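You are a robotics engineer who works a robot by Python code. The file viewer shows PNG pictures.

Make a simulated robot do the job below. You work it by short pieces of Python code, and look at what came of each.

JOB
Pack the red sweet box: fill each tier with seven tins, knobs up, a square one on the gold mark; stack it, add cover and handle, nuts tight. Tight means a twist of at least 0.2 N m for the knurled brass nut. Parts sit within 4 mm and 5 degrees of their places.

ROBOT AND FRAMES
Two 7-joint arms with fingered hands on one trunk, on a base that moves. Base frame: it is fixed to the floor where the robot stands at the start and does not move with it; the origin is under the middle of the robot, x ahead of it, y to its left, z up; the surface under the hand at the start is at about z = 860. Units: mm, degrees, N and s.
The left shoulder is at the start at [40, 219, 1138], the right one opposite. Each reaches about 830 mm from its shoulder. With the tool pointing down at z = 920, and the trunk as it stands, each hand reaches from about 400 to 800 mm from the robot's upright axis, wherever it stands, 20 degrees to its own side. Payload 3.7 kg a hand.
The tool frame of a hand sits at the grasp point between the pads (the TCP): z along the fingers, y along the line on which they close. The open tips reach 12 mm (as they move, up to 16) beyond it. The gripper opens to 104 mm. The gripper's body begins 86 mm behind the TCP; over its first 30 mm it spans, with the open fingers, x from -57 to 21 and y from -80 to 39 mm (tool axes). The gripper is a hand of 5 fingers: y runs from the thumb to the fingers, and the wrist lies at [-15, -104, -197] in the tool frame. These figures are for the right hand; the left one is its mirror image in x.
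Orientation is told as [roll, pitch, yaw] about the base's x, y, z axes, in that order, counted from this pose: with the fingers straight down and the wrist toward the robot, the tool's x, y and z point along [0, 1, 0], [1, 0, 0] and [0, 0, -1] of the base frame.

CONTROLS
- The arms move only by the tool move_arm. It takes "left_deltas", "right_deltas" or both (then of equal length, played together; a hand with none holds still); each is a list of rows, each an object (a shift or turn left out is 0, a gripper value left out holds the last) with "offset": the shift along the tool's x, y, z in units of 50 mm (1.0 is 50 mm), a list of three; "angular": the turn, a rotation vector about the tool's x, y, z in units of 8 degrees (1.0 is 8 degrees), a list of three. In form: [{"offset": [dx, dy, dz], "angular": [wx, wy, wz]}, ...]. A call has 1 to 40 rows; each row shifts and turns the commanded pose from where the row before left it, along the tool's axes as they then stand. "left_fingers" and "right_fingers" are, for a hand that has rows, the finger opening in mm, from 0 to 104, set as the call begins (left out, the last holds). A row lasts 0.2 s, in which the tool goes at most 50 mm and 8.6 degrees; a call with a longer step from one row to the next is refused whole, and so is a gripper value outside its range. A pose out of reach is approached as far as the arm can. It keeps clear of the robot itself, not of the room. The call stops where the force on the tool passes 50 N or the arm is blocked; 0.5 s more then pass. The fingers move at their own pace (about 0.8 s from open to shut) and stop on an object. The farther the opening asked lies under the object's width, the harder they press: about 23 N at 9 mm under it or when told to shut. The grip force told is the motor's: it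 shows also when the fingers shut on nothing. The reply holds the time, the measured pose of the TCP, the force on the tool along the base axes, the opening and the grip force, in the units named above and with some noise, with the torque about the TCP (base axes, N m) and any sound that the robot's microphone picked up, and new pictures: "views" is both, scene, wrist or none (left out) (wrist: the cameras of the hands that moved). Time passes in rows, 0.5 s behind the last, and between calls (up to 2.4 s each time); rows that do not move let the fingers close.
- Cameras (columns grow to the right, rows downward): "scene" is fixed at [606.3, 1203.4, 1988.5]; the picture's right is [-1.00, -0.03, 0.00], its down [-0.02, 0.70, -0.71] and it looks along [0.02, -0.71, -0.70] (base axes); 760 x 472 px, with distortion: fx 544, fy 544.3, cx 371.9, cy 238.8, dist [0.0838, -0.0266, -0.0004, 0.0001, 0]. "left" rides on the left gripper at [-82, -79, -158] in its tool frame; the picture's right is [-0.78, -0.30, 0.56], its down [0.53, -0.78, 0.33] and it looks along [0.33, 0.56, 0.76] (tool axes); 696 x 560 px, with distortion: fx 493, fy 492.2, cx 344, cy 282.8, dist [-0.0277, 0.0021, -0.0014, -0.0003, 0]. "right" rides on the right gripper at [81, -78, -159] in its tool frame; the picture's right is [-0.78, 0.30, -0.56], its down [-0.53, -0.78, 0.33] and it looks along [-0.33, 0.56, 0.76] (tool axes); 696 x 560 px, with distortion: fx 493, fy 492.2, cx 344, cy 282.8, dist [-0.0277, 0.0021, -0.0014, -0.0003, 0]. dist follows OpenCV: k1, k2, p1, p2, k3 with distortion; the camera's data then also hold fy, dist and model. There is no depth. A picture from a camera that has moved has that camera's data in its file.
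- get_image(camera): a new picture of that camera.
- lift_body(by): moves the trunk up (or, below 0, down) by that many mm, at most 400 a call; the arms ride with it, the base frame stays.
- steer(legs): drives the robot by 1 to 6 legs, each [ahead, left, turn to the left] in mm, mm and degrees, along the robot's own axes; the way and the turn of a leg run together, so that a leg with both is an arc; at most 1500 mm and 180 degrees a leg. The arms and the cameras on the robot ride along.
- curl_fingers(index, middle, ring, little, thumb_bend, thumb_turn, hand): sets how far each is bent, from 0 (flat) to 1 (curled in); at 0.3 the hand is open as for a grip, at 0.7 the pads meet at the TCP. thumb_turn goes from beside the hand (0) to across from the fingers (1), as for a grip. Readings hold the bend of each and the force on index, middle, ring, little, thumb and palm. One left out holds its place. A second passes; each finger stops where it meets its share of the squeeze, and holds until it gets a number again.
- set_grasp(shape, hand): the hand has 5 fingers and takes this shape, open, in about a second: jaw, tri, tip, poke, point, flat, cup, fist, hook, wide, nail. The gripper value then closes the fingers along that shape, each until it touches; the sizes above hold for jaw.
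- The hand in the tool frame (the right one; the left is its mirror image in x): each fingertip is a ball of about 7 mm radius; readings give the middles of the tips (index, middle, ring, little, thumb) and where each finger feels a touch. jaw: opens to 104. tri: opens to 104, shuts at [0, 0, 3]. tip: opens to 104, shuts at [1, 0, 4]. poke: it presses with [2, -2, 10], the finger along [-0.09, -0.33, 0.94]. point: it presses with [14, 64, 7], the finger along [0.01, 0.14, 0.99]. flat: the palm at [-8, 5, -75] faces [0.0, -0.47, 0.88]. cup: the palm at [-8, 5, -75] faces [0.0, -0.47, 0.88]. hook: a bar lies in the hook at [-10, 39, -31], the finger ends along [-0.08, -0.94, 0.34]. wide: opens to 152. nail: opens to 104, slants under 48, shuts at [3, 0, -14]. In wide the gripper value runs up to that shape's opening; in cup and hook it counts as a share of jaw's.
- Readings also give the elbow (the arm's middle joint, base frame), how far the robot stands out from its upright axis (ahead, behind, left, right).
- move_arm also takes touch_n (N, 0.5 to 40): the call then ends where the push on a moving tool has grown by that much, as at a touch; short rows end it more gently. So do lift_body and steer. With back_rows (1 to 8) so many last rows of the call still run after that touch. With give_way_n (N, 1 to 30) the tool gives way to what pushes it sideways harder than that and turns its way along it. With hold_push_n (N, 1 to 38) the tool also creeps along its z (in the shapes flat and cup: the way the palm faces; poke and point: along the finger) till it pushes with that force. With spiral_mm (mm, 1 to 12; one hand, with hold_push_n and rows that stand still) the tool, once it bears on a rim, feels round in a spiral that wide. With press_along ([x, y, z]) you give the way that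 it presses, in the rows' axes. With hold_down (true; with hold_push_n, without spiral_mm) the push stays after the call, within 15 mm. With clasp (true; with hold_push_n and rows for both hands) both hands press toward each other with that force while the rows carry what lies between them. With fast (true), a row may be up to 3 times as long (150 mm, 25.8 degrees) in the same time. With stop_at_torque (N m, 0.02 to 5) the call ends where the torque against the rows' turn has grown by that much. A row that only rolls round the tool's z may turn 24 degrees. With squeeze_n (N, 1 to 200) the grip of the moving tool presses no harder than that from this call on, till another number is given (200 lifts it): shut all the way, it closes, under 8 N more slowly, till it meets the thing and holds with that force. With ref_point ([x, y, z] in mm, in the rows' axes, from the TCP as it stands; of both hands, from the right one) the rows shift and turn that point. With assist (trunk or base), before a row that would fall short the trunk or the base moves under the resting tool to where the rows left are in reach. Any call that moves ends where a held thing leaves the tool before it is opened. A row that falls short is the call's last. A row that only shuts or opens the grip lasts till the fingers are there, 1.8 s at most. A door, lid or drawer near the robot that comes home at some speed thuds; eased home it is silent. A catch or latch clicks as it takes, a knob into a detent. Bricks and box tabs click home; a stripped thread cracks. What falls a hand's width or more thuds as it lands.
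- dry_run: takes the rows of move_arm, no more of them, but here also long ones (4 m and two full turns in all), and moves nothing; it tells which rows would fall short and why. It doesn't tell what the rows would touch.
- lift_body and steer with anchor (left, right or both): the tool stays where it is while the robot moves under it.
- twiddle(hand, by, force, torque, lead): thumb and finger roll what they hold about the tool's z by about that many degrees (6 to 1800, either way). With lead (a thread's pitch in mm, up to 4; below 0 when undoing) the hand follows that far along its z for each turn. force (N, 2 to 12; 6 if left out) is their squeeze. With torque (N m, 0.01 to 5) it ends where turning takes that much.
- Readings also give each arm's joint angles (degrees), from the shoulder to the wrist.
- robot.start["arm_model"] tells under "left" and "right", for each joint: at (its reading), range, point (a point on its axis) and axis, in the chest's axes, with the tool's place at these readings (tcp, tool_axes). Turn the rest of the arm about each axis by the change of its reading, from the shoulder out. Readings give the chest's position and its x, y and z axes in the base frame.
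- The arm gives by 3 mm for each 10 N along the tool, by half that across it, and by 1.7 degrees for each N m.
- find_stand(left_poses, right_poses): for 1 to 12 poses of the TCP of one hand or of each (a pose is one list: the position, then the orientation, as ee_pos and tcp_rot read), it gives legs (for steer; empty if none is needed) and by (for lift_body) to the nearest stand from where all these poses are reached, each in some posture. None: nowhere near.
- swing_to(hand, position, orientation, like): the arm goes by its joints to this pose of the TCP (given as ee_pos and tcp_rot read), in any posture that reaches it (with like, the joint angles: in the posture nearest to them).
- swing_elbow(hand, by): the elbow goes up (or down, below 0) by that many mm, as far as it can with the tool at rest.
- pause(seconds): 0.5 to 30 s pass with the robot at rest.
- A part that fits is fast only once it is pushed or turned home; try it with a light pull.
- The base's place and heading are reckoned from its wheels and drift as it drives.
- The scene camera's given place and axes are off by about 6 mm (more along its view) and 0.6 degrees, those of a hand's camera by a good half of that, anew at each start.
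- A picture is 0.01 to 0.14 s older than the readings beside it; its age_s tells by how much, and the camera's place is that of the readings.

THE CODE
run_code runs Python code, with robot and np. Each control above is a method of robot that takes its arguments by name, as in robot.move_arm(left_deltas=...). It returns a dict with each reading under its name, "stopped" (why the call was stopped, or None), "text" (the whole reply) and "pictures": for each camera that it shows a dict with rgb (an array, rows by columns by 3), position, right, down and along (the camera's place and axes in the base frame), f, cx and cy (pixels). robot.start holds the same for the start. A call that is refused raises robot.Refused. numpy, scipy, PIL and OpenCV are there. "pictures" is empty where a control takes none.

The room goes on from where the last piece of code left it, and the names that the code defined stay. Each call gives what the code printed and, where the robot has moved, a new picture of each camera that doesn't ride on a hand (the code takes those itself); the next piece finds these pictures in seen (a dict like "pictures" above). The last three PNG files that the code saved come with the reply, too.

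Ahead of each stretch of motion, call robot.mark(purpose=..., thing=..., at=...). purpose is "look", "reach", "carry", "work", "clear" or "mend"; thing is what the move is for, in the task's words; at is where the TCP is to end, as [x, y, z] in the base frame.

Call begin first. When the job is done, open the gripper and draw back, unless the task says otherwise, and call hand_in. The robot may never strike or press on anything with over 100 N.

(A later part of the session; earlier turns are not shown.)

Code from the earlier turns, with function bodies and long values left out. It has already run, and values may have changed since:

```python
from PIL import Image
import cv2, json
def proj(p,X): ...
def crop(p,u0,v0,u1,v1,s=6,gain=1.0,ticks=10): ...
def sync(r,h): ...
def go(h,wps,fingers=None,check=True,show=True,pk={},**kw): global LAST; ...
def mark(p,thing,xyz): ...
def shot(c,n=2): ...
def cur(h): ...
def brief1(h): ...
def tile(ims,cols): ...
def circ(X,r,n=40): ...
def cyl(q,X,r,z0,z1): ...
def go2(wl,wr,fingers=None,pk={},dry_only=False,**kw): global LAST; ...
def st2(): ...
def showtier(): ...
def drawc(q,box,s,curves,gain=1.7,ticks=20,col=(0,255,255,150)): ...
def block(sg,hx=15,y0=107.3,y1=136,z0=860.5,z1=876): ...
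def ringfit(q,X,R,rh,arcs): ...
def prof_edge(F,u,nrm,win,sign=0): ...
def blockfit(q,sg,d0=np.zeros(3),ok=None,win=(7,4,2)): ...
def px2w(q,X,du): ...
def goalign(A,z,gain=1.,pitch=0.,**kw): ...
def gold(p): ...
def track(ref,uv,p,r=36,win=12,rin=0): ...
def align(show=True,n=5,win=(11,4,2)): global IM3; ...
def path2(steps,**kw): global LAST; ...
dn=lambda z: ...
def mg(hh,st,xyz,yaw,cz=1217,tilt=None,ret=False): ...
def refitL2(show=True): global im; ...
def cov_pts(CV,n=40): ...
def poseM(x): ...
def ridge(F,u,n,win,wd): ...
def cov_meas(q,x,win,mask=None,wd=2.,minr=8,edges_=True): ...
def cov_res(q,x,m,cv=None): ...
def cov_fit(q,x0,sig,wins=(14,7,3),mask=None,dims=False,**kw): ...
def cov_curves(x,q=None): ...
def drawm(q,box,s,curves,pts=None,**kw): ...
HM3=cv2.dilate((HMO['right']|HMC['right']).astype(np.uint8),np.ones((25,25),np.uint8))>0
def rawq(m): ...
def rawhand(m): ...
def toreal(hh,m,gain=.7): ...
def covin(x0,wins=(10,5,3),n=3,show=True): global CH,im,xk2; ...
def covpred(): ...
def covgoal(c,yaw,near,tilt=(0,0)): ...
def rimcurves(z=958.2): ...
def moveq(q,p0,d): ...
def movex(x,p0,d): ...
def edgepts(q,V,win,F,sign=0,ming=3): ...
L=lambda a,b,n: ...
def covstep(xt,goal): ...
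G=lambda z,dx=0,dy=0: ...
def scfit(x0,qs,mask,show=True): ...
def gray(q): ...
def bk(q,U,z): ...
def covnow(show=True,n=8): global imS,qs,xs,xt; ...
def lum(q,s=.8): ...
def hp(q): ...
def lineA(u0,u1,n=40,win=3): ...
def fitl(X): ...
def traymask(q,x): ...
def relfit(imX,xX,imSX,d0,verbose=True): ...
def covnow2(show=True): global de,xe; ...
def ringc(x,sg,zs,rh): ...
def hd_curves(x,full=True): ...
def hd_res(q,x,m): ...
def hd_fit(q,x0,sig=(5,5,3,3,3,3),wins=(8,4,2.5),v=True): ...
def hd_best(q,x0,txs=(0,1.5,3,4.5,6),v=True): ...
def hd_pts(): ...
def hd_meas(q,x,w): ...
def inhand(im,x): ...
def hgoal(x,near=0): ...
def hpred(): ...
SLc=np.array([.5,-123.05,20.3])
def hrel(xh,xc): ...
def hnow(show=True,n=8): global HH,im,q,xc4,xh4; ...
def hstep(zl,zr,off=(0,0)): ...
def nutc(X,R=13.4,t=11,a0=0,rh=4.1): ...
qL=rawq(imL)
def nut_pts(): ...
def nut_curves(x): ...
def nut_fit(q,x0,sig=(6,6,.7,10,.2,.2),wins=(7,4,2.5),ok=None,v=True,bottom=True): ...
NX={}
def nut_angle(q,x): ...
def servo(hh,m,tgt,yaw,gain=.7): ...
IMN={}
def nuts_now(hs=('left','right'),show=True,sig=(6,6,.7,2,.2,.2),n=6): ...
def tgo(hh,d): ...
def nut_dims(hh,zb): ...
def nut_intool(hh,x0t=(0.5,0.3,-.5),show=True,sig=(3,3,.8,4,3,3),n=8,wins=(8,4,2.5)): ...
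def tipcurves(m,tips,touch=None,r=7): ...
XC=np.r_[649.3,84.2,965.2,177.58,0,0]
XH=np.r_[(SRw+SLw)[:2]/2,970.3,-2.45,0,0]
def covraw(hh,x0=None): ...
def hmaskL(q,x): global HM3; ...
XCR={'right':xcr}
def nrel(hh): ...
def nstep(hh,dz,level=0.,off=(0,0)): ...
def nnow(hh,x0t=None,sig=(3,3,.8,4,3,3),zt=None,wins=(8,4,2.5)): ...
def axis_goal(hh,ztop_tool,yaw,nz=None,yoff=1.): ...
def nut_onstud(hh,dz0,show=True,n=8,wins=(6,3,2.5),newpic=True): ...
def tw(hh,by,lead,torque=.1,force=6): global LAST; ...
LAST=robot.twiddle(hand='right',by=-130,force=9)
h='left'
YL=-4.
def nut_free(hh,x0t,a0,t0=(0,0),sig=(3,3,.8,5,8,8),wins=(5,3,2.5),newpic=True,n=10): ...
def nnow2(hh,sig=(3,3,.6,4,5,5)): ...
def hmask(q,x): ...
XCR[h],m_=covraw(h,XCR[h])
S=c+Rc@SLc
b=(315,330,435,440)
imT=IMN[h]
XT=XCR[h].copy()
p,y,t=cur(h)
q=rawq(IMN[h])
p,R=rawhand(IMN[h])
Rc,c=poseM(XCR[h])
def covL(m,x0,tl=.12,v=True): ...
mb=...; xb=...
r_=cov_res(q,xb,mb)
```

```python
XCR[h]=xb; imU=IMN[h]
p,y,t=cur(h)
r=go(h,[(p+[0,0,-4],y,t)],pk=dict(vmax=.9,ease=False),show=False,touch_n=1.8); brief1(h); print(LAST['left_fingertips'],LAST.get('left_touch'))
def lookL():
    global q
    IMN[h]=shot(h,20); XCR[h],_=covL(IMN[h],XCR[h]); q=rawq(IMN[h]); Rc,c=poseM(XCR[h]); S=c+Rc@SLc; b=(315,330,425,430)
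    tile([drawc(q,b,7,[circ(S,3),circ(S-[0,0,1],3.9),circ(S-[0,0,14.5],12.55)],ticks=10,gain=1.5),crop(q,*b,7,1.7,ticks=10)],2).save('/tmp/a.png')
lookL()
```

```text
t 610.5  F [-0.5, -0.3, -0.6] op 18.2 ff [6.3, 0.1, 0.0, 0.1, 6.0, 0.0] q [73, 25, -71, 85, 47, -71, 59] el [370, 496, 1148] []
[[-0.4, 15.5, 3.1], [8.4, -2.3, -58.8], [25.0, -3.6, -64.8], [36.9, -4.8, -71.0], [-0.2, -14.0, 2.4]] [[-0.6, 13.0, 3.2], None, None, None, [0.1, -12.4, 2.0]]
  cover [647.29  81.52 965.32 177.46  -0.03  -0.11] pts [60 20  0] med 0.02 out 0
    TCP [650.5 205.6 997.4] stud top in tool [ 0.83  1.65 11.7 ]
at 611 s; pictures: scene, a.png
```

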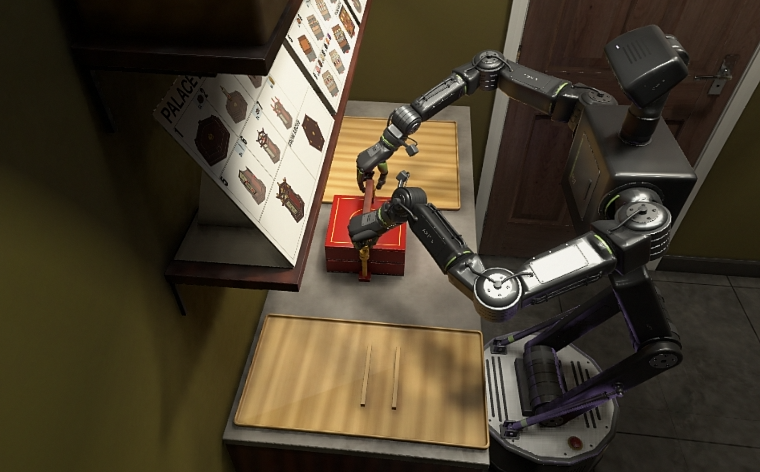

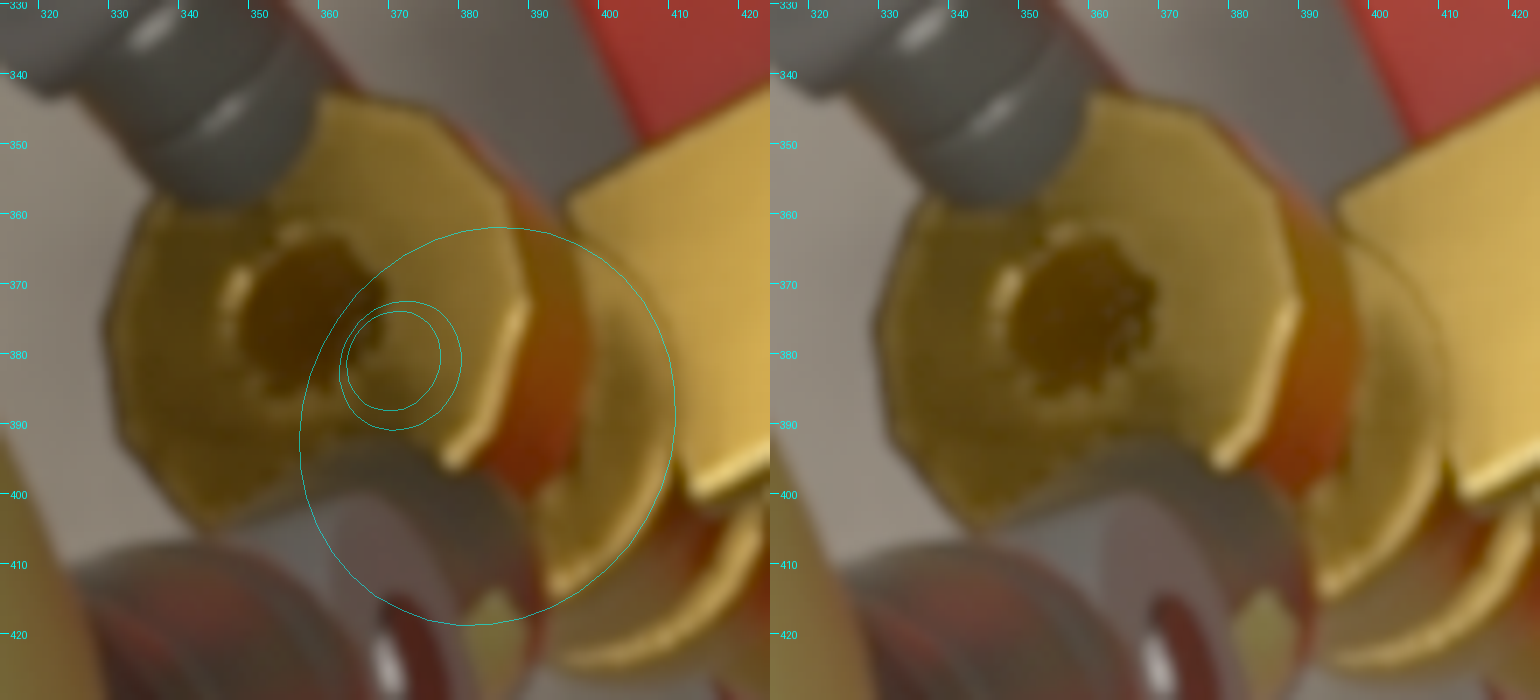

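```python
p,y,t=cur(h)
r=go(h,[(p+[0,0,-9],y,t)],pk=dict(vmax=.9,ease=False),show=False,touch_n=1.8); brief1(h); print(LAST['left_fingertips'],LAST.get('left_touch'))
lookL()
```

```text
t 612.8 STOP stopped in row 9 (left hand): the force on the tool changed by as much as was asked; the c F [-2.3, -0.6, -1.3] op 17.7 ff [5.8, 0.1, 0.1, 0.0, 6.5, 0.0] q [73, 25, -71, 84, 47, -70, 59] el [372, 497, 1146] []
[[-0.2, 13.5, 2.3], [8.4, -2.3, -58.8], [25.0, -3.6, -64.8], [36.9, -4.8, -71.0], [0.1, -14.7, 1.6]] [[0.3, 13.6, 2.7], None, None, None, [0.1, -12.4, 2.2]]
  cover [646.54  82.93 965.39 177.51  -0.04  -0.07] pts [58 19  0] med 0.02 out 0
    TCP [650.6 206.5 991.4] stud top in tool [0.29 0.77 5.7 ]
at 613 s; pictures: scene, a.png
```

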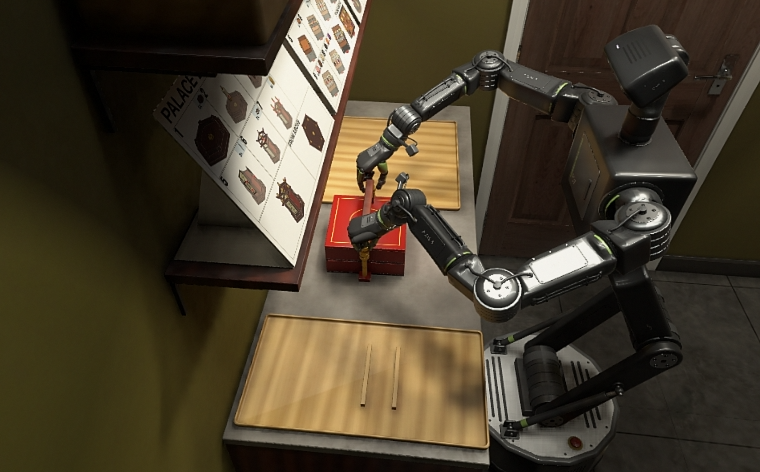

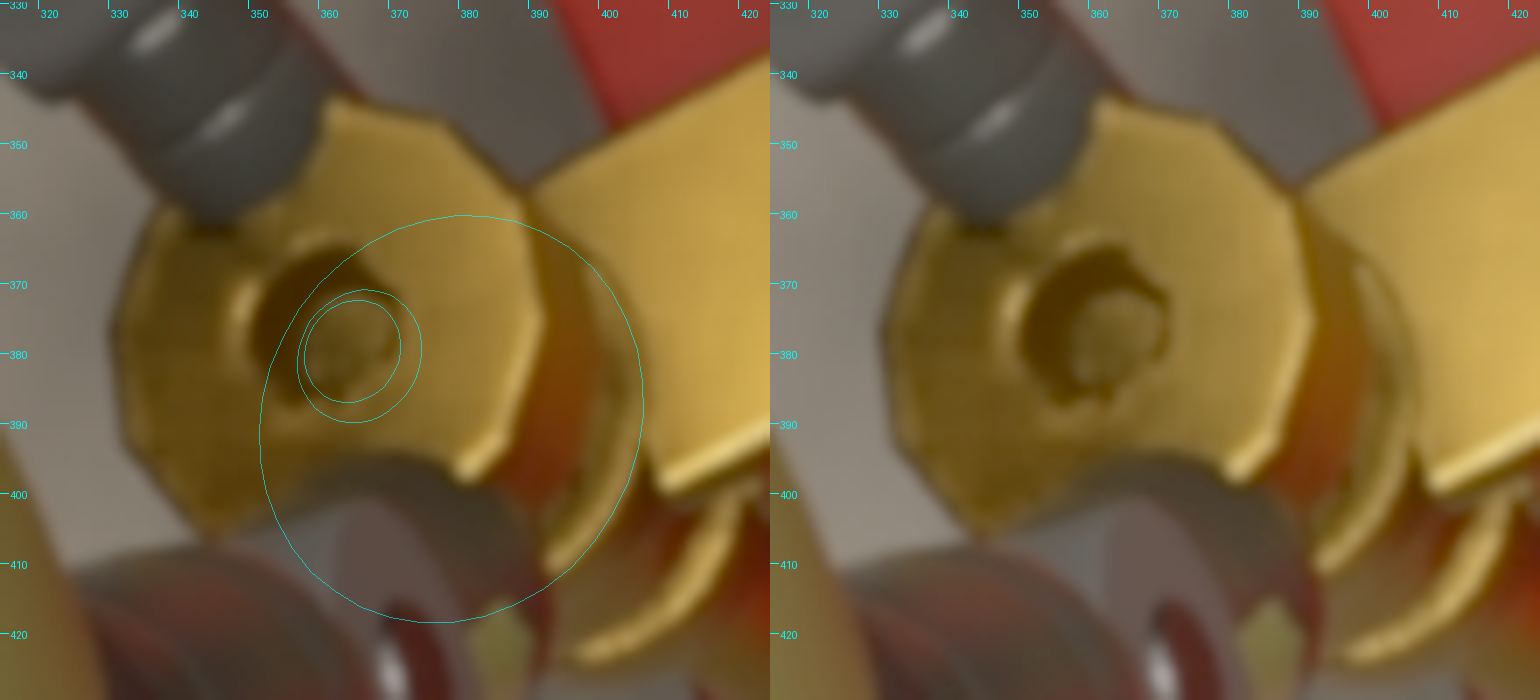

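```python
_covraw=covraw
def covraw(hh,x0=None):
    if hh=='left': return covL(IMN[hh],XC if x0 is None else x0,v=False)
    m=IMN[hh]; qq=rawq(m); x0=XC if x0 is None else x0; mk=hmask(qq,XH+np.r_[(x0-XC)[:3],0,0,0]); return cov_fit(qq,np.r_[x0[:3],177.58,0,0],np.array([6,6,4,.5,1,.3]),wins=(8,4,2.5),mask=mk,edges_=False)
LAST=robot.move_arm(left_deltas=[{}],left_fingers=36); brief1(h); print(LAST['left_fingertips'])
dl=nut_onstud(h,-7.5,show=False)
mark('work','knurled brass nut',[654,207,984])
r=go(h,[axis_goal(h,-1.3,YL,yoff=.6)],pk=dict(vmax=2.5,wmax=3),show=False); brief1(h)
dl=nut_onstud(h,dl)
```

```text
t 614.3  F [0.6, 1.1, -0.1] op 38.6 ff [0.0, 0.0, 0.0, 0.0, 0.0, 0.0] q [73, 25, -71, 84, 47, -70, 59] el [369, 493, 1146] []
[[-0.7, 26.2, 4.8], [9.4, -4.6, -47.8], [25.1, -7.3, -56.0], [35.9, -7.6, -62.2], [-0.3, -25.7, 2.7]]
  cover [646.49  82.94 965.39 177.51  -0.04  -0.07] pts [59 19  0] med 0.02 out 0
   nut underside - stud top -6.88 angle 0.6 pts 49  axis in tool [-1.   0.6  0.5] hand yaw, tilt -4.0 [-9.  -0.9 -0. ]
 t 615.7  F [0.2, -0.7, 0.3] op 38.6 ff [0.1, 0.1, 0.1, 0.0, 0.0, 0.0] q [76, 21, -75, 82, 44, -76, 58] el [382, 472, 1156] []
  cover [648.29  82.93 964.27 177.61  -0.03  -0.11] pts [49 19  0] med 0.02 out 0
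   nut underside - stud top -6.92 angle 1.7 pts 49  axis in tool [ 0.5  1.5 -0.7] hand yaw, tilt -3.9 [-0.4 -0.1 -0. ]
at 616 s; pictures: scene, a.png
```

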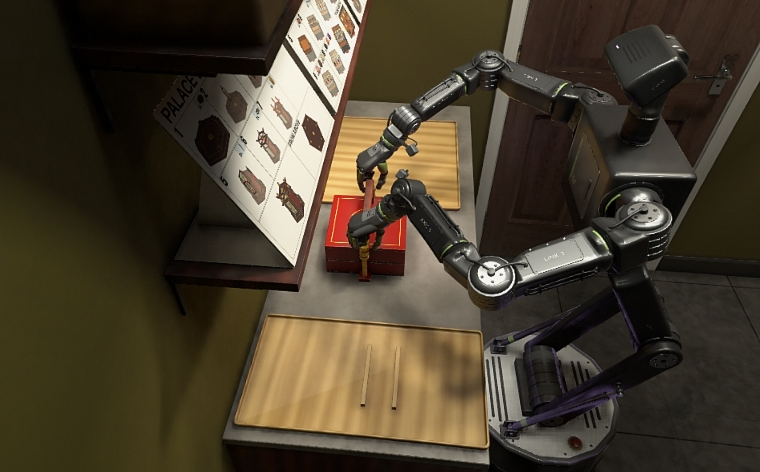

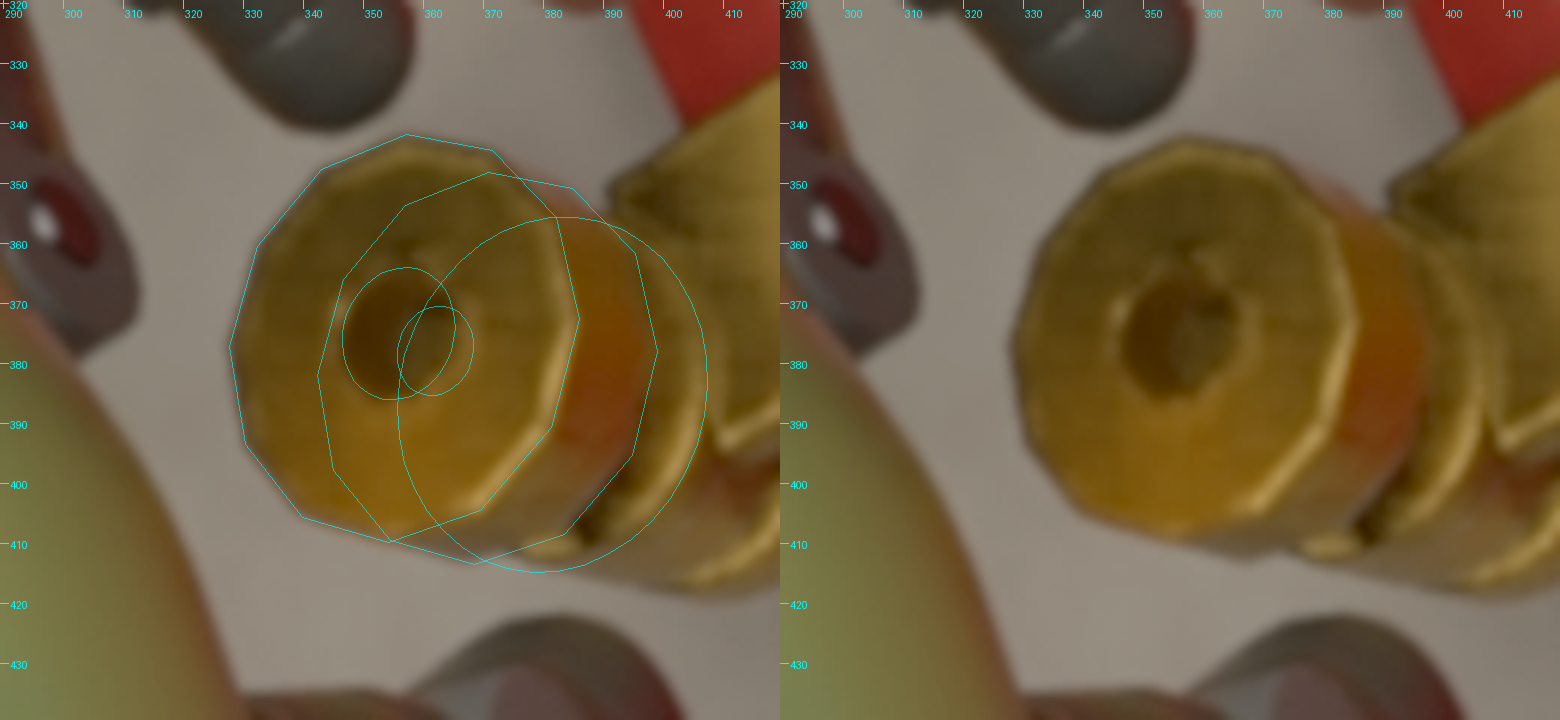

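```python
tw(h,1080,1.3)
dl=nut_onstud(h,dl-4)
```

```text
t 677.8  F [-0.9, -1.4, 0.3] op 31.0 ff [0.0, 0.0, 0.1, 0.0, 0.0, 0.1] q [75, 21, -75, 82, 44, -76, 58] el [380, 470, 1154] []
[('stopped', None), ('clock', 677.8), ('fingers rolled', 1080.0), ('strokes', 30)] [0.02, -0.03, 0.01] [0.0, 22.7, 4.3] [0.4, -22.0, 3.3]
  cover [647.36  83.04 965.18 177.56   0.01  -0.09] pts [47 19  0] med 0.03 out 0
   nut underside - stud top -11.41 angle 5.0 pts 53  axis in tool [ 0.1  1.1 -0.4] hand yaw, tilt -3.9 [-0.5 -0.2 -0. ]
at 678 s; pictures: scene, a.png
```

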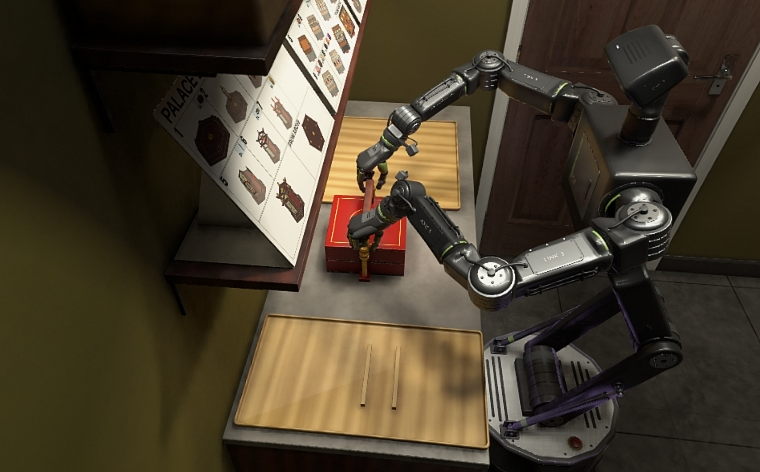

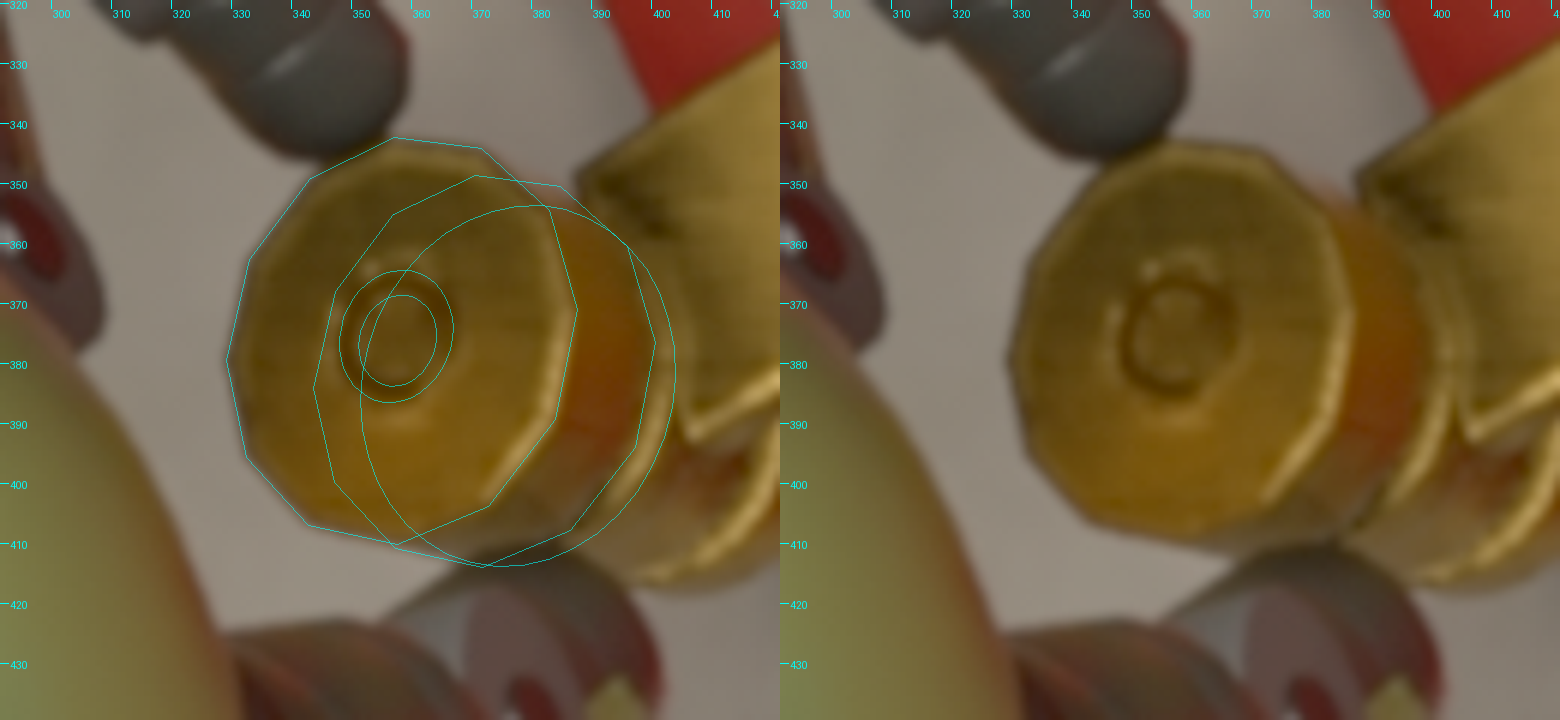

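```python
tw(h,400,1.2,torque=.1)
dl=nut_onstud(h,dl-.5); Image.open('/tmp/a.png').save('/tmp/b.png')
dr=nut_onstud('right',-11.2)
```

```text
t 717.1 STOP the twist at the wrist rose to the torque asked for F [0.1, -0.1, -0.1] op 42.7 ff [0.1, 0.1, 0.0, 0.0, 0.1, 0.0] q [74, 22, -74, 82, 44, -76, 56] el [380, 476, 1151] []
[('stopped', 'the twist at the wrist rose to the torque asked for'), ('clock', 717.1), ('fingers rolled', 395.0), ('strokes', 13)] [-0.03, 0.01, -0.02] [0.1, 27.8, 3.1] [0.9, -28.6, 2.2]
  cover [647.58  82.13 964.71 177.51   0.07  -0.1 ] pts [46 18  0] med 0.04 out 0
   nut underside - stud top -11.72 angle -5.5 pts 51  axis in tool [-5.6  0.  -0.5] hand yaw, tilt -4.8 [-0.2 -0.2  0. ]
  cover [647.37  83.83 964.41 177.52   0.16  -0.16] pts [20 39  0] med 0.03 out 0
   nut underside - stud top -10.94 angle -5.8 pts 54  axis in tool [-0.4  1.  -1.7] hand yaw, tilt 19.0 [ 0.2  0.  -0. ]
at 717 s; pictures: scene, b.png, a.png
```

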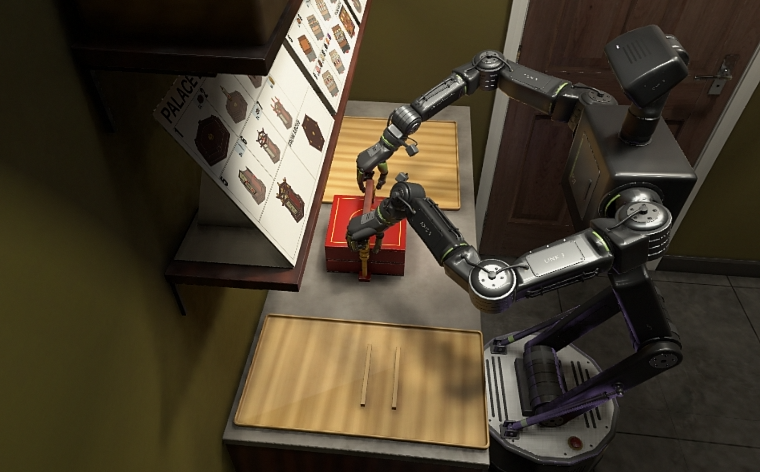

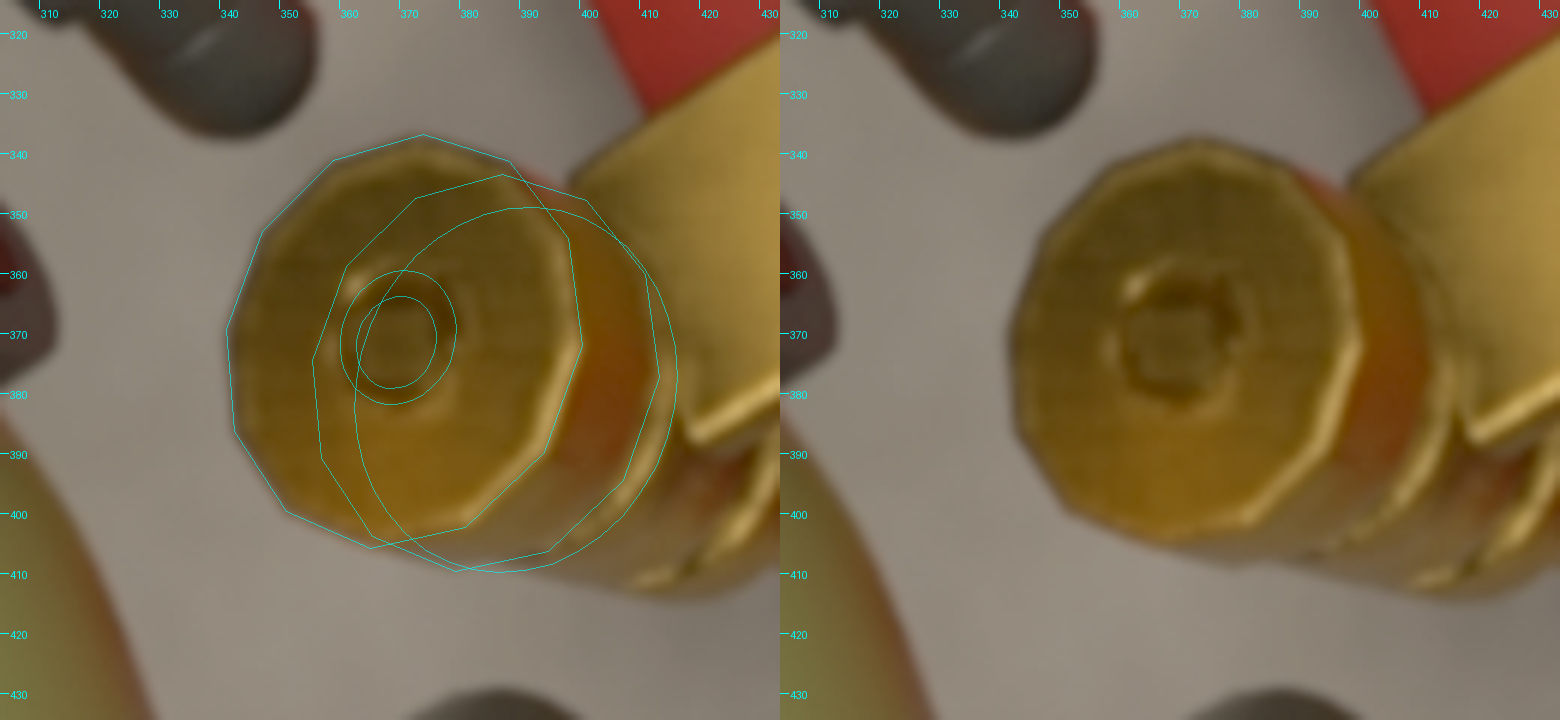

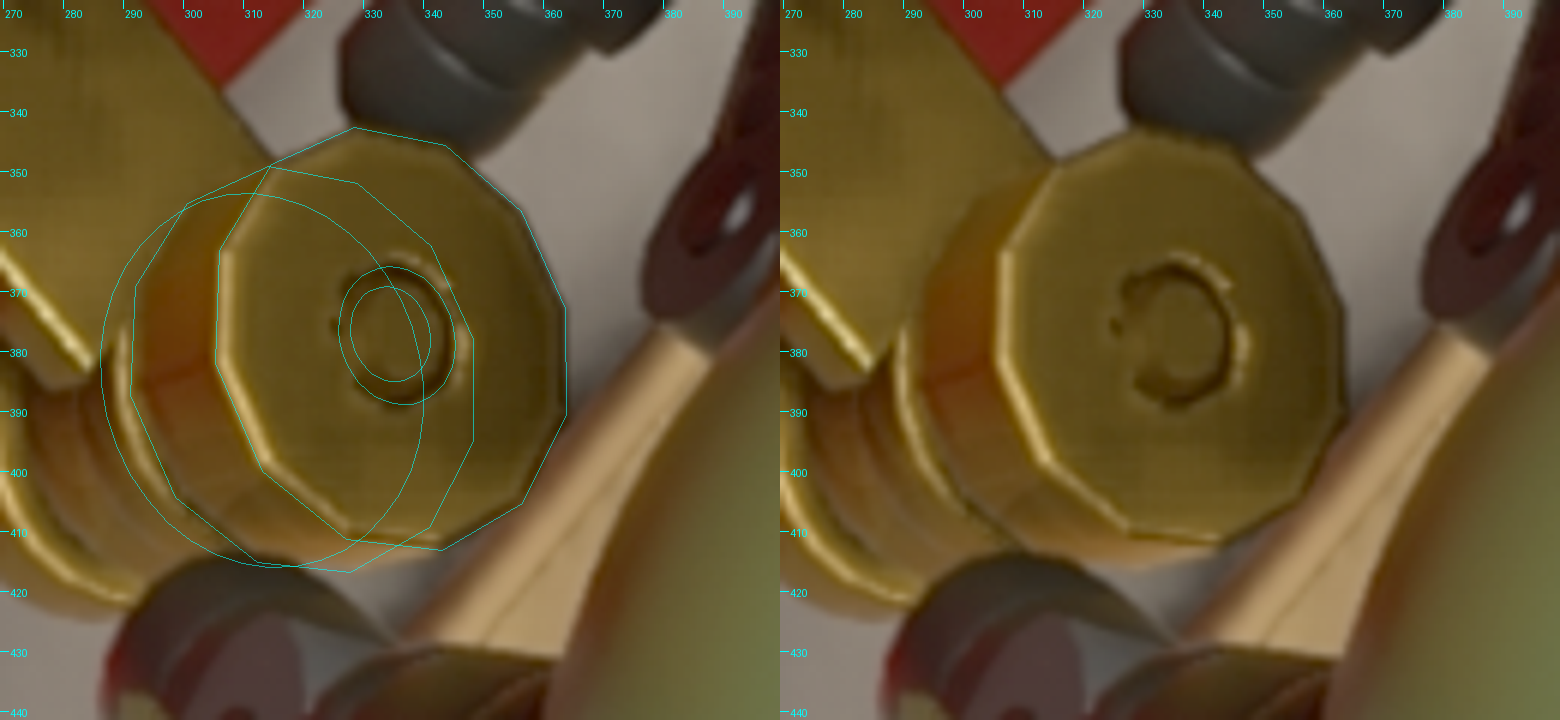

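```python
h='right'; mark('work','knurled brass nut',[643.5,-38.3,984])
LAST=robot.move_arm(right_deltas=[{}]*6,right_fingers=8,squeeze_n=24); st2(); print(LAST['right_moment'],LAST['right_tcp_rot'])
```

```text
t 719.2 stopped None []
  left F [-0.24, -0.1, -0.05] M [-0.03, 0.0, 0.0] op 42.7 grip 0.1 ff [0.0, 0.0, 0.0, 0.0, 0.0, 0.0] tips [0.1, 27.8, 3.1] [0.9, -28.6, 2.2] touch None
  right F [-0.3, 1.48, 0.2] M [0.05, 0.04, 0.05] op 17.6 grip 23.0 ff [21.6, 0.0, 0.1, 0.1, 20.4, 0.0] tips [1.8, 13.6, 2.7] [-5.0, -14.4, 0.4] touch [[2.6, 11.8, 3.0], None, None, None, [-6.0, -11.3, 0.3]]
[0.05, 0.04, 0.05] [0.0, 0.0, 18.5]
at 719 s; pictures: scene
```

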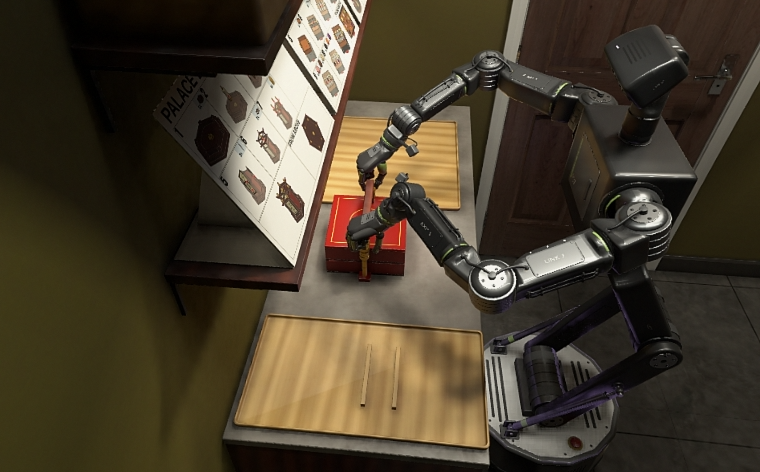

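```python
def wrist(hh,deg,stop,ref,step=3.):
    global LAST
    n=int(round(abs(deg)/step)); LAST=robot.move_arm(**{hh+'_deltas':[{'angular':[0,0,np.sign(deg)*step/8]}]*n},stop_at_torque=stop,ref_point=[float(v) for v in ref]); sync(LAST,hh); brief1(hh)
    print('   stopped:',LAST['stopped']); print('   M',LAST[hh+'_moment'],'yaw',round(cur(hh)[1],1),'tips',LAST[hh+'_fingertips'][0],LAST[hh+'_fingertips'][4],'touch',LAST.get(hh+'_touch'))
wrist(h,42,.27,[-.4,1.,0])
dr=nut_onstud('right',-11.2)
```

```text
t 722.5  F [6.3, 4.5, -0.7] op 16.3 ff [23.2, 0.1, 0.0, 0.0, 17.5, 0.0] q [95, 33, -106, 87, 56, -70, 85] el [339, -221, 1246] []
   stopped: None
   M [0.01, -0.07, 0.06] yaw -22.8 tips [3.0, 13.0, 2.9] [-9.7, -13.5, 0.8] touch [[2.3, 12.2, 2.9], None, None, None, [-9.1, -10.8, 1.0]]
  cover [646.65  83.89 965.08 177.64   0.06  -0.02] pts [40 15  0] med 0.03 out 0
   nut underside - stud top -11.07 angle -8.8 pts 35  axis in tool [-3.9  0.6 -2.3] hand yaw, tilt -22.5 [ 0.4 -0.3 -0. ]
at 722 s; pictures: scene, a.png
```

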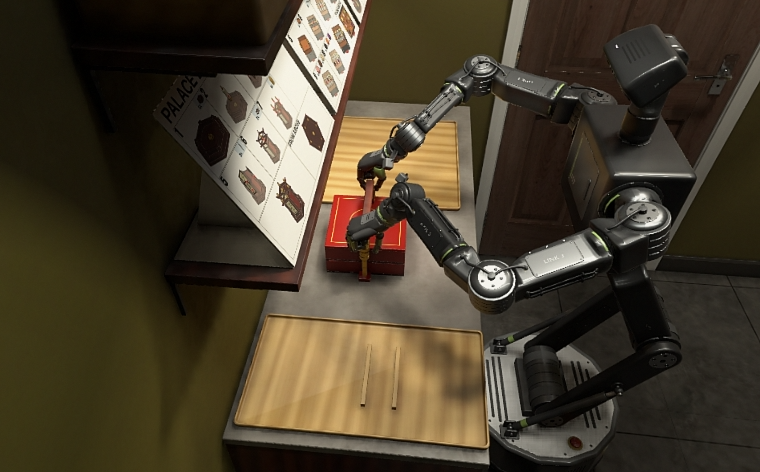

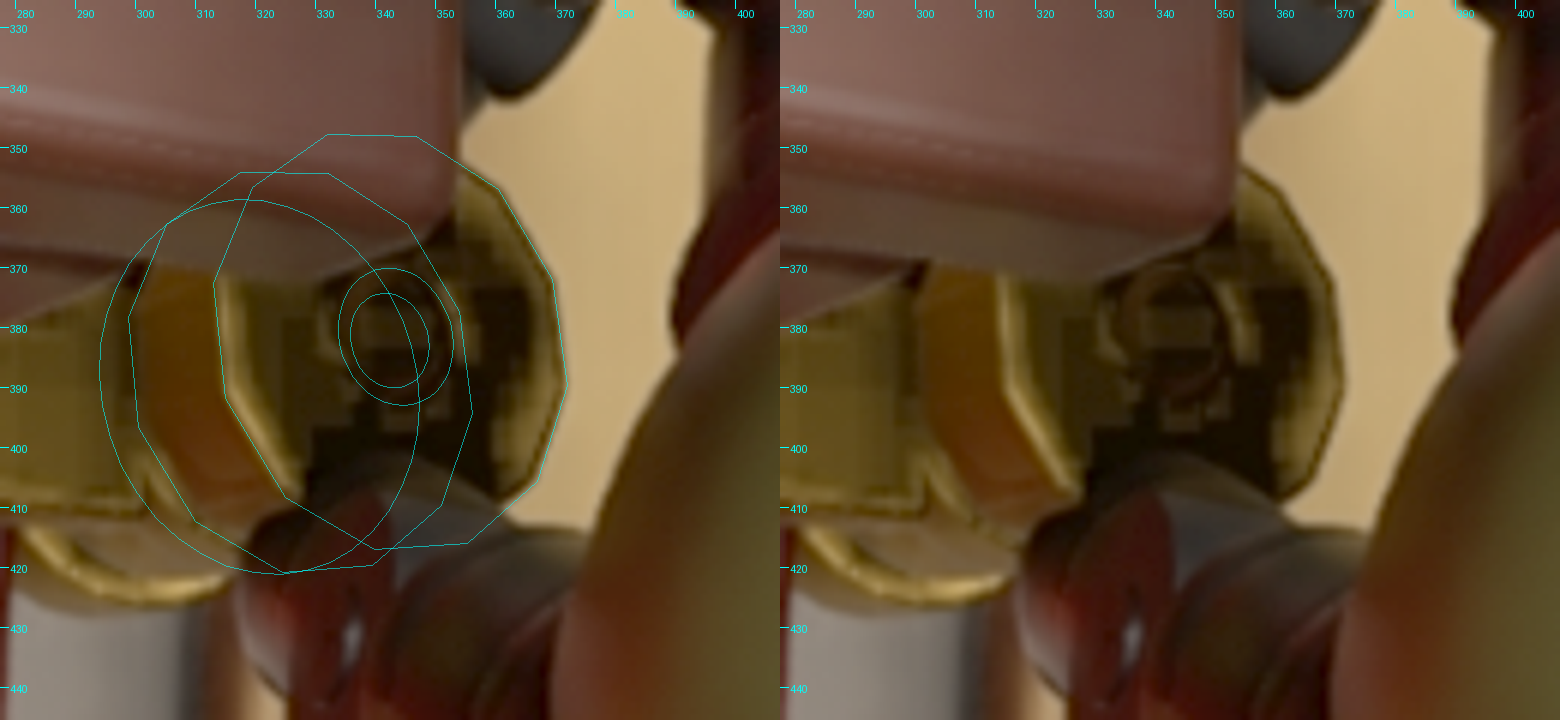

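```python
LAST=robot.move_arm(right_deltas=[{}],right_fingers=38); brief1(h); sync(LAST,h)
dr=nut_onstud('right',-11.2,show=False)
r=go(h,[axis_goal(h,-1.3,17,yoff=.9)],pk=dict(vmax=4,wmax=8),show=False); brief1(h)
dr=nut_onstud('right',-11.2)
```

```text
t 724.6  F [-0.6, -0.3, -0.1] op 39.8 ff [0.0, 0.0, 0.0, 0.0, 0.1, 0.0] q [95, 33, -105, 87, 56, -70, 85] el [338, -219, 1248] []
  cover [647.7   84.23 964.87 177.51   0.13  -0.07] pts [40 14  0] med 0.03 out 0
   nut underside - stud top -11.13 angle -13.6 pts 37  axis in tool [-3.7  0.1 -2.6] hand yaw, tilt -22.6 [ 0.5 -0.3  0. ]
 t 726.5  F [-0.4, -0.4, -0.7] op 40.1 ff [0.0, 0.1, 0.0, 0.1, 0.0, 0.0] q [95, 42, -105, 86, 74, -47, 34] el [309, -259, 1240] []
  cover [647.37  83.21 965.94 177.58   0.07  -0.09] pts [22 34  0] med 0.04 out 0
   nut underside - stud top -10.79 angle -14.8 pts 51  axis in tool [ 0.9  3.3 -0.9] hand yaw, tilt 16.8 [-0.1  0.4 -0. ]
at 726 s; pictures: scene, a.png
```

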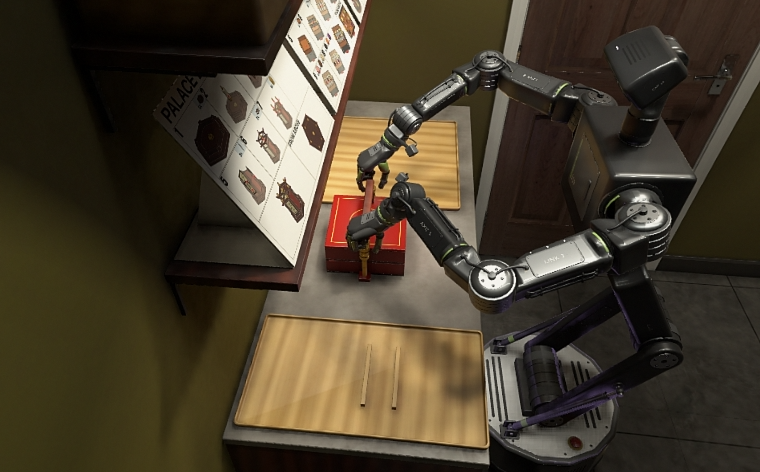

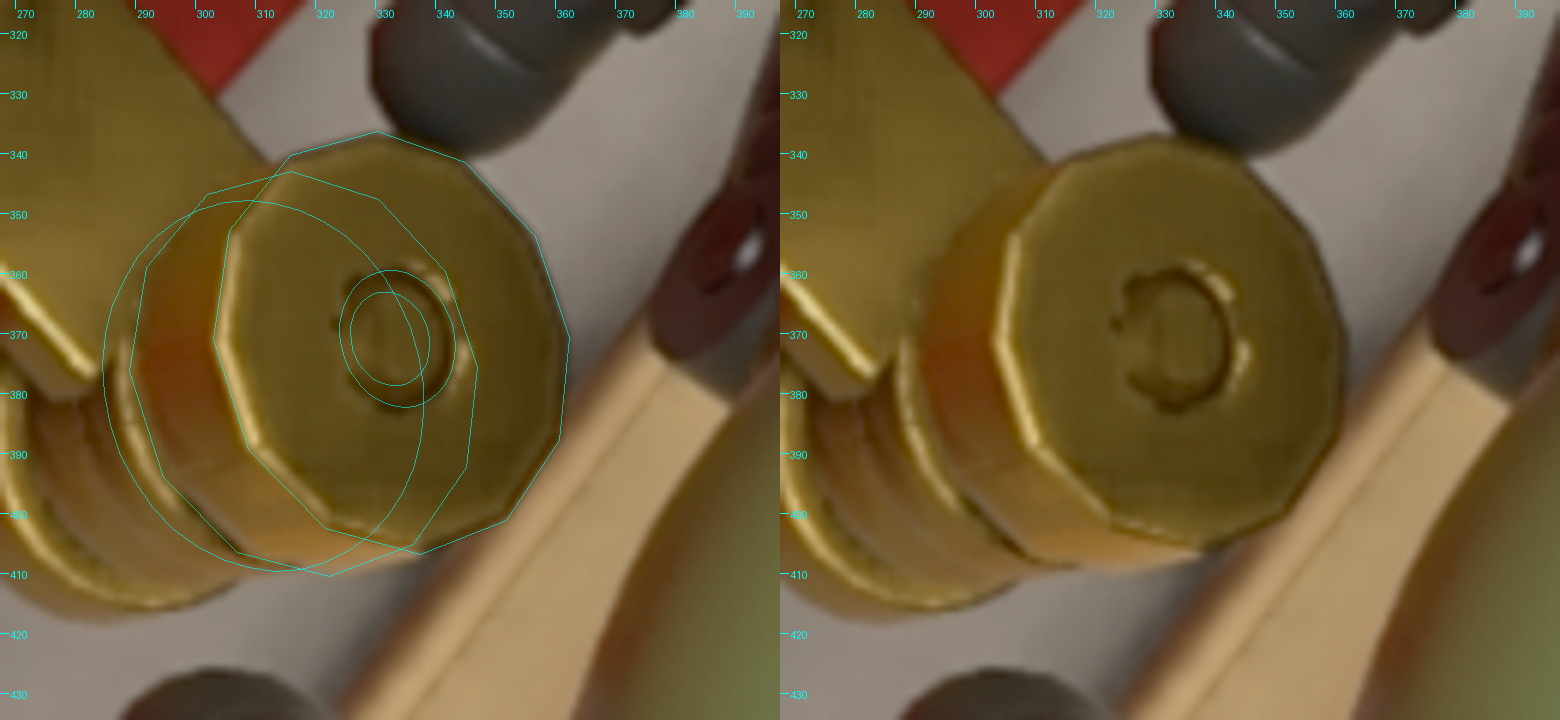

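```python
gr=axis_goal('right',-1.3,17,yoff=.9); IMN['left']=shot('left',8); XCR['left'],_=covraw('left',XCR['left']); gl=axis_goal('left',-1.2,0,yoff=.8)
go2([gl],[gr],pk=dict(vmax=3,wmax=3))
dl=nut_onstud('left',-11.7,show=False); dr=nut_onstud('right',-11.2,show=False)
tw('right',360,1.2,torque=.3,force=10)
dr=nut_onstud('right',-11.4)
```

```text
cover [647.36  81.98 964.61 177.47   0.06  -0.11] pts [47 18  0] med 0.04 out 0
 t 727.6  F [0.3, -0.3, 0.1] op 42.7 ff [0.0, 0.0, 0.0, 0.0, 0.0, 0.0] q [75, 20, -74, 81, 42, -79, 61] el [384, 461, 1147] []
 t 727.6  F [-0.9, -0.7, 0.5] op 40.1 ff [0.1, 0.0, 0.1, 0.1, 0.0, 0.0] q [95, 41, -105, 85, 75, -47, 34] el [310, -256, 1241] []
  cover [647.7   82.51 964.62 177.48  -0.01  -0.05] pts [46 18  0] med 0.02 out 0
   nut underside - stud top -11.83 angle -4.7 pts 52  axis in tool [ 0.9 -0.  -0.8] hand yaw, tilt -0.1 [ 0.  -0.1  0. ]
  cover [647.9   83.53 965.48 177.47   0.23  -0.08] pts [21 30  0] med 0.03 out 0
   nut underside - stud top -10.78 angle 15.1 pts 56  axis in tool [ 0.7 -0.1 -1.4] hand yaw, tilt 16.6 [-0.2  0.4 -0. ]
 t 758.3  F [0.1, 0.2, 0.7] op 29.4 ff [0.1, 0.1, 0.0, 0.0, 0.1, 0.1] q [95, 41, -105, 85, 74, -46, 34] el [310, -256, 1241] []
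[('stopped', None), ('clock', 758.3), ('fingers rolled', 364.0), ('strokes', 14)] [0.01, -0.02, 0.0] [4.7, 21.3, 4.4] [-6.1, -22.1, 3.4]
  cover [647.5   83.55 964.21 177.4    0.15  -0.1 ] pts [22 33  0] med 0.04 out 0
   nut underside - stud top -10.98 angle 7.0 pts 46  axis in tool [ 0.8  0.3 -1.8] hand yaw, tilt 16.6 [-0.2  0.5 -0. ]
at 758 s; pictures: scene, a.png
```

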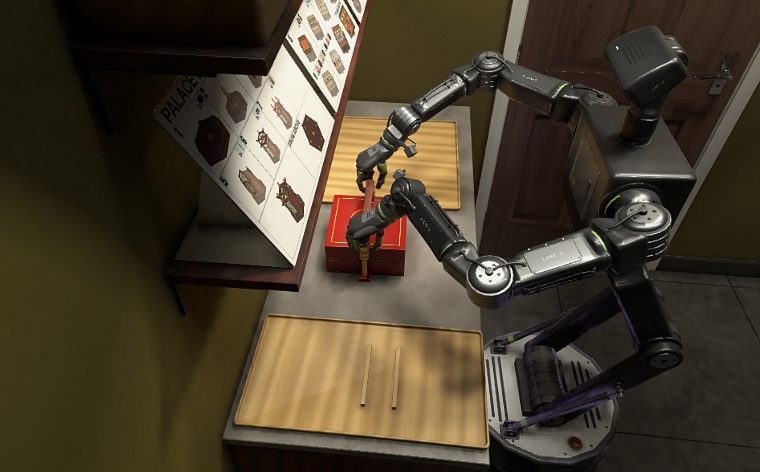

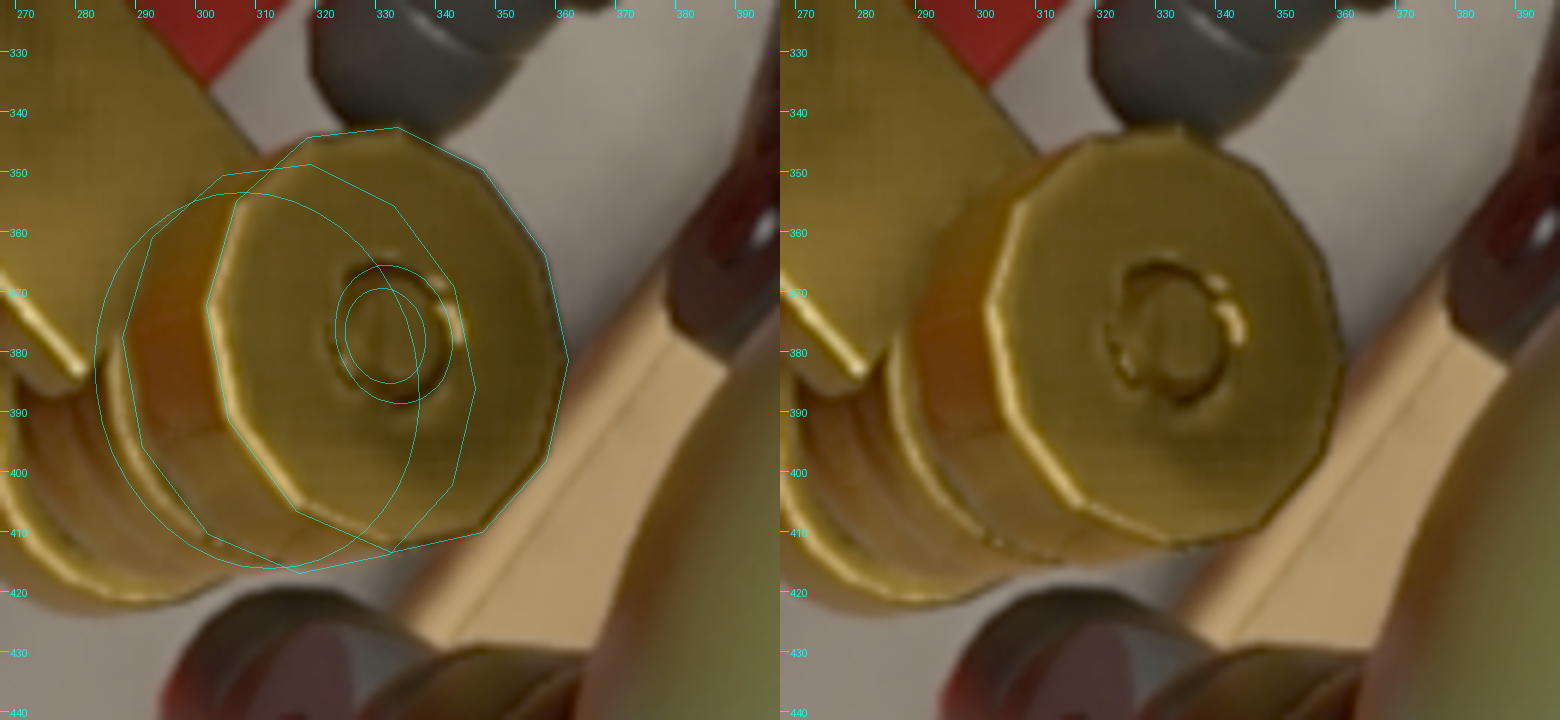

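```python
print(LAST['text'])
nut_onstud('left',-11.8); Image.open('/tmp/a.png').save('/tmp/l.png')
nut_onstud('right',-11)
print(cur('left'),cur('right'))
```

```text
clock: 758.3
left_ee_pos: [671.6, 196.0, 984.5]
left_tcp_rot: [0.0, 0.0, -0.7]
left_force: [-0.4, -0.2, 0.4]
left_mean force: [0.06, 0.08, -0.03]
left_moment: [-0.04, 0.01, 0.02]
left_opening: 42.7
left_grasp_force: 0.1
left_shape: tip
left_bend: [0.54, 0.93, 0.95, 0.96, 0.54, 1.0]
left_finger forces: [0.0, 0.1, 0.1, 0.0, 0.1, 0.1]
left_fingertips: [[0.1, 27.8, 3.1], [8.5, -4.2, -47.3], [25.0, -6.6, -56.0], [36.7, -8.4, -62.4], [0.9, -28.6, 2.2]]
left_joint angles: [74.7, 19.5, -74.0, 80.7, 41.7, -79.0, 60.8]
left_elbow: [406.7, 454.9, 1147.3]
right_ee_pos: [659.4, -49.4, 984.0]
right_tcp_rot: [-0.3, 0.5, 16.1]
right_force: [0.1, 0.2, 0.7]
right_mean force: [-0.46, -0.28, 0.14]
right_moment: [0.01, -0.02, 0.0]
right_opening: 29.4
right_grasp_force: 0.0
right_shape: tip
right_bend: [0.59, 0.95, 0.97, 0.98, 0.61, 1.0]
right_finger forces: [0.1, 0.1, 0.0, 0.0, 0.1, 0.1]
right_fingertips: [[4.7, 21.3, 4.4], [-8.0, -4.3, -49.4], [-24.7, -7.2, -58.4], [-35.6, -6.5, -63.9], [-6.1, -22.1, 3.4]]
right_joint angles: [94.7, 41.2, -104.7, 85.0, 74.4, -46.5, 33.9]
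right_elbow: [325.1, -261.8, 1240.8]
trunk travel left (down, up): [-465.0, 6.0]
robot x, y, heading: [54.6, 166.3, -2.3]
stands out: [667.0, 295.0, 380.0, 488.0]
chest position: [59.7, 164.4, 1224.3]
chest axes: [[0.999, -0.0454, -0.0037], [0.0454, 0.999, 0.0008], [0.0037, -0.0009, 1.0]]
fingers rolled: 364.0
strokes: 14
  cover [647.54  82.29 964.69 177.4   -0.06  -0.06] pts [46 18  0] med 0.02 out 0
   nut underside - stud top -11.8 angle -4.9 pts 53  axis in tool [ 0.6 -0.  -1.1] hand yaw, tilt -0.1 [-0.  -0.1 -0. ]
  cover [647.51  83.55 964.21 177.4    0.15  -0.08] pts [22 33  0] med 0.04 out 0
   nut underside - stud top -10.99 angle 7.0 pts 46  axis in tool [ 0.8  0.3 -1.8] hand yaw, tilt 16.6 [-0.2  0.5 -0. ]
(array([652.1667212 , 205.71738318, 985.47222731]), np.float64(0.08680063552919748), array([0., 0., 0.])) (array([642.35636034, -39.93971343, 984.        ]), np.float64(16.74603659956021), array([-0.29999238,  0.50000228,  0.        ]))
at 758 s; pictures: l.png, a.png
```

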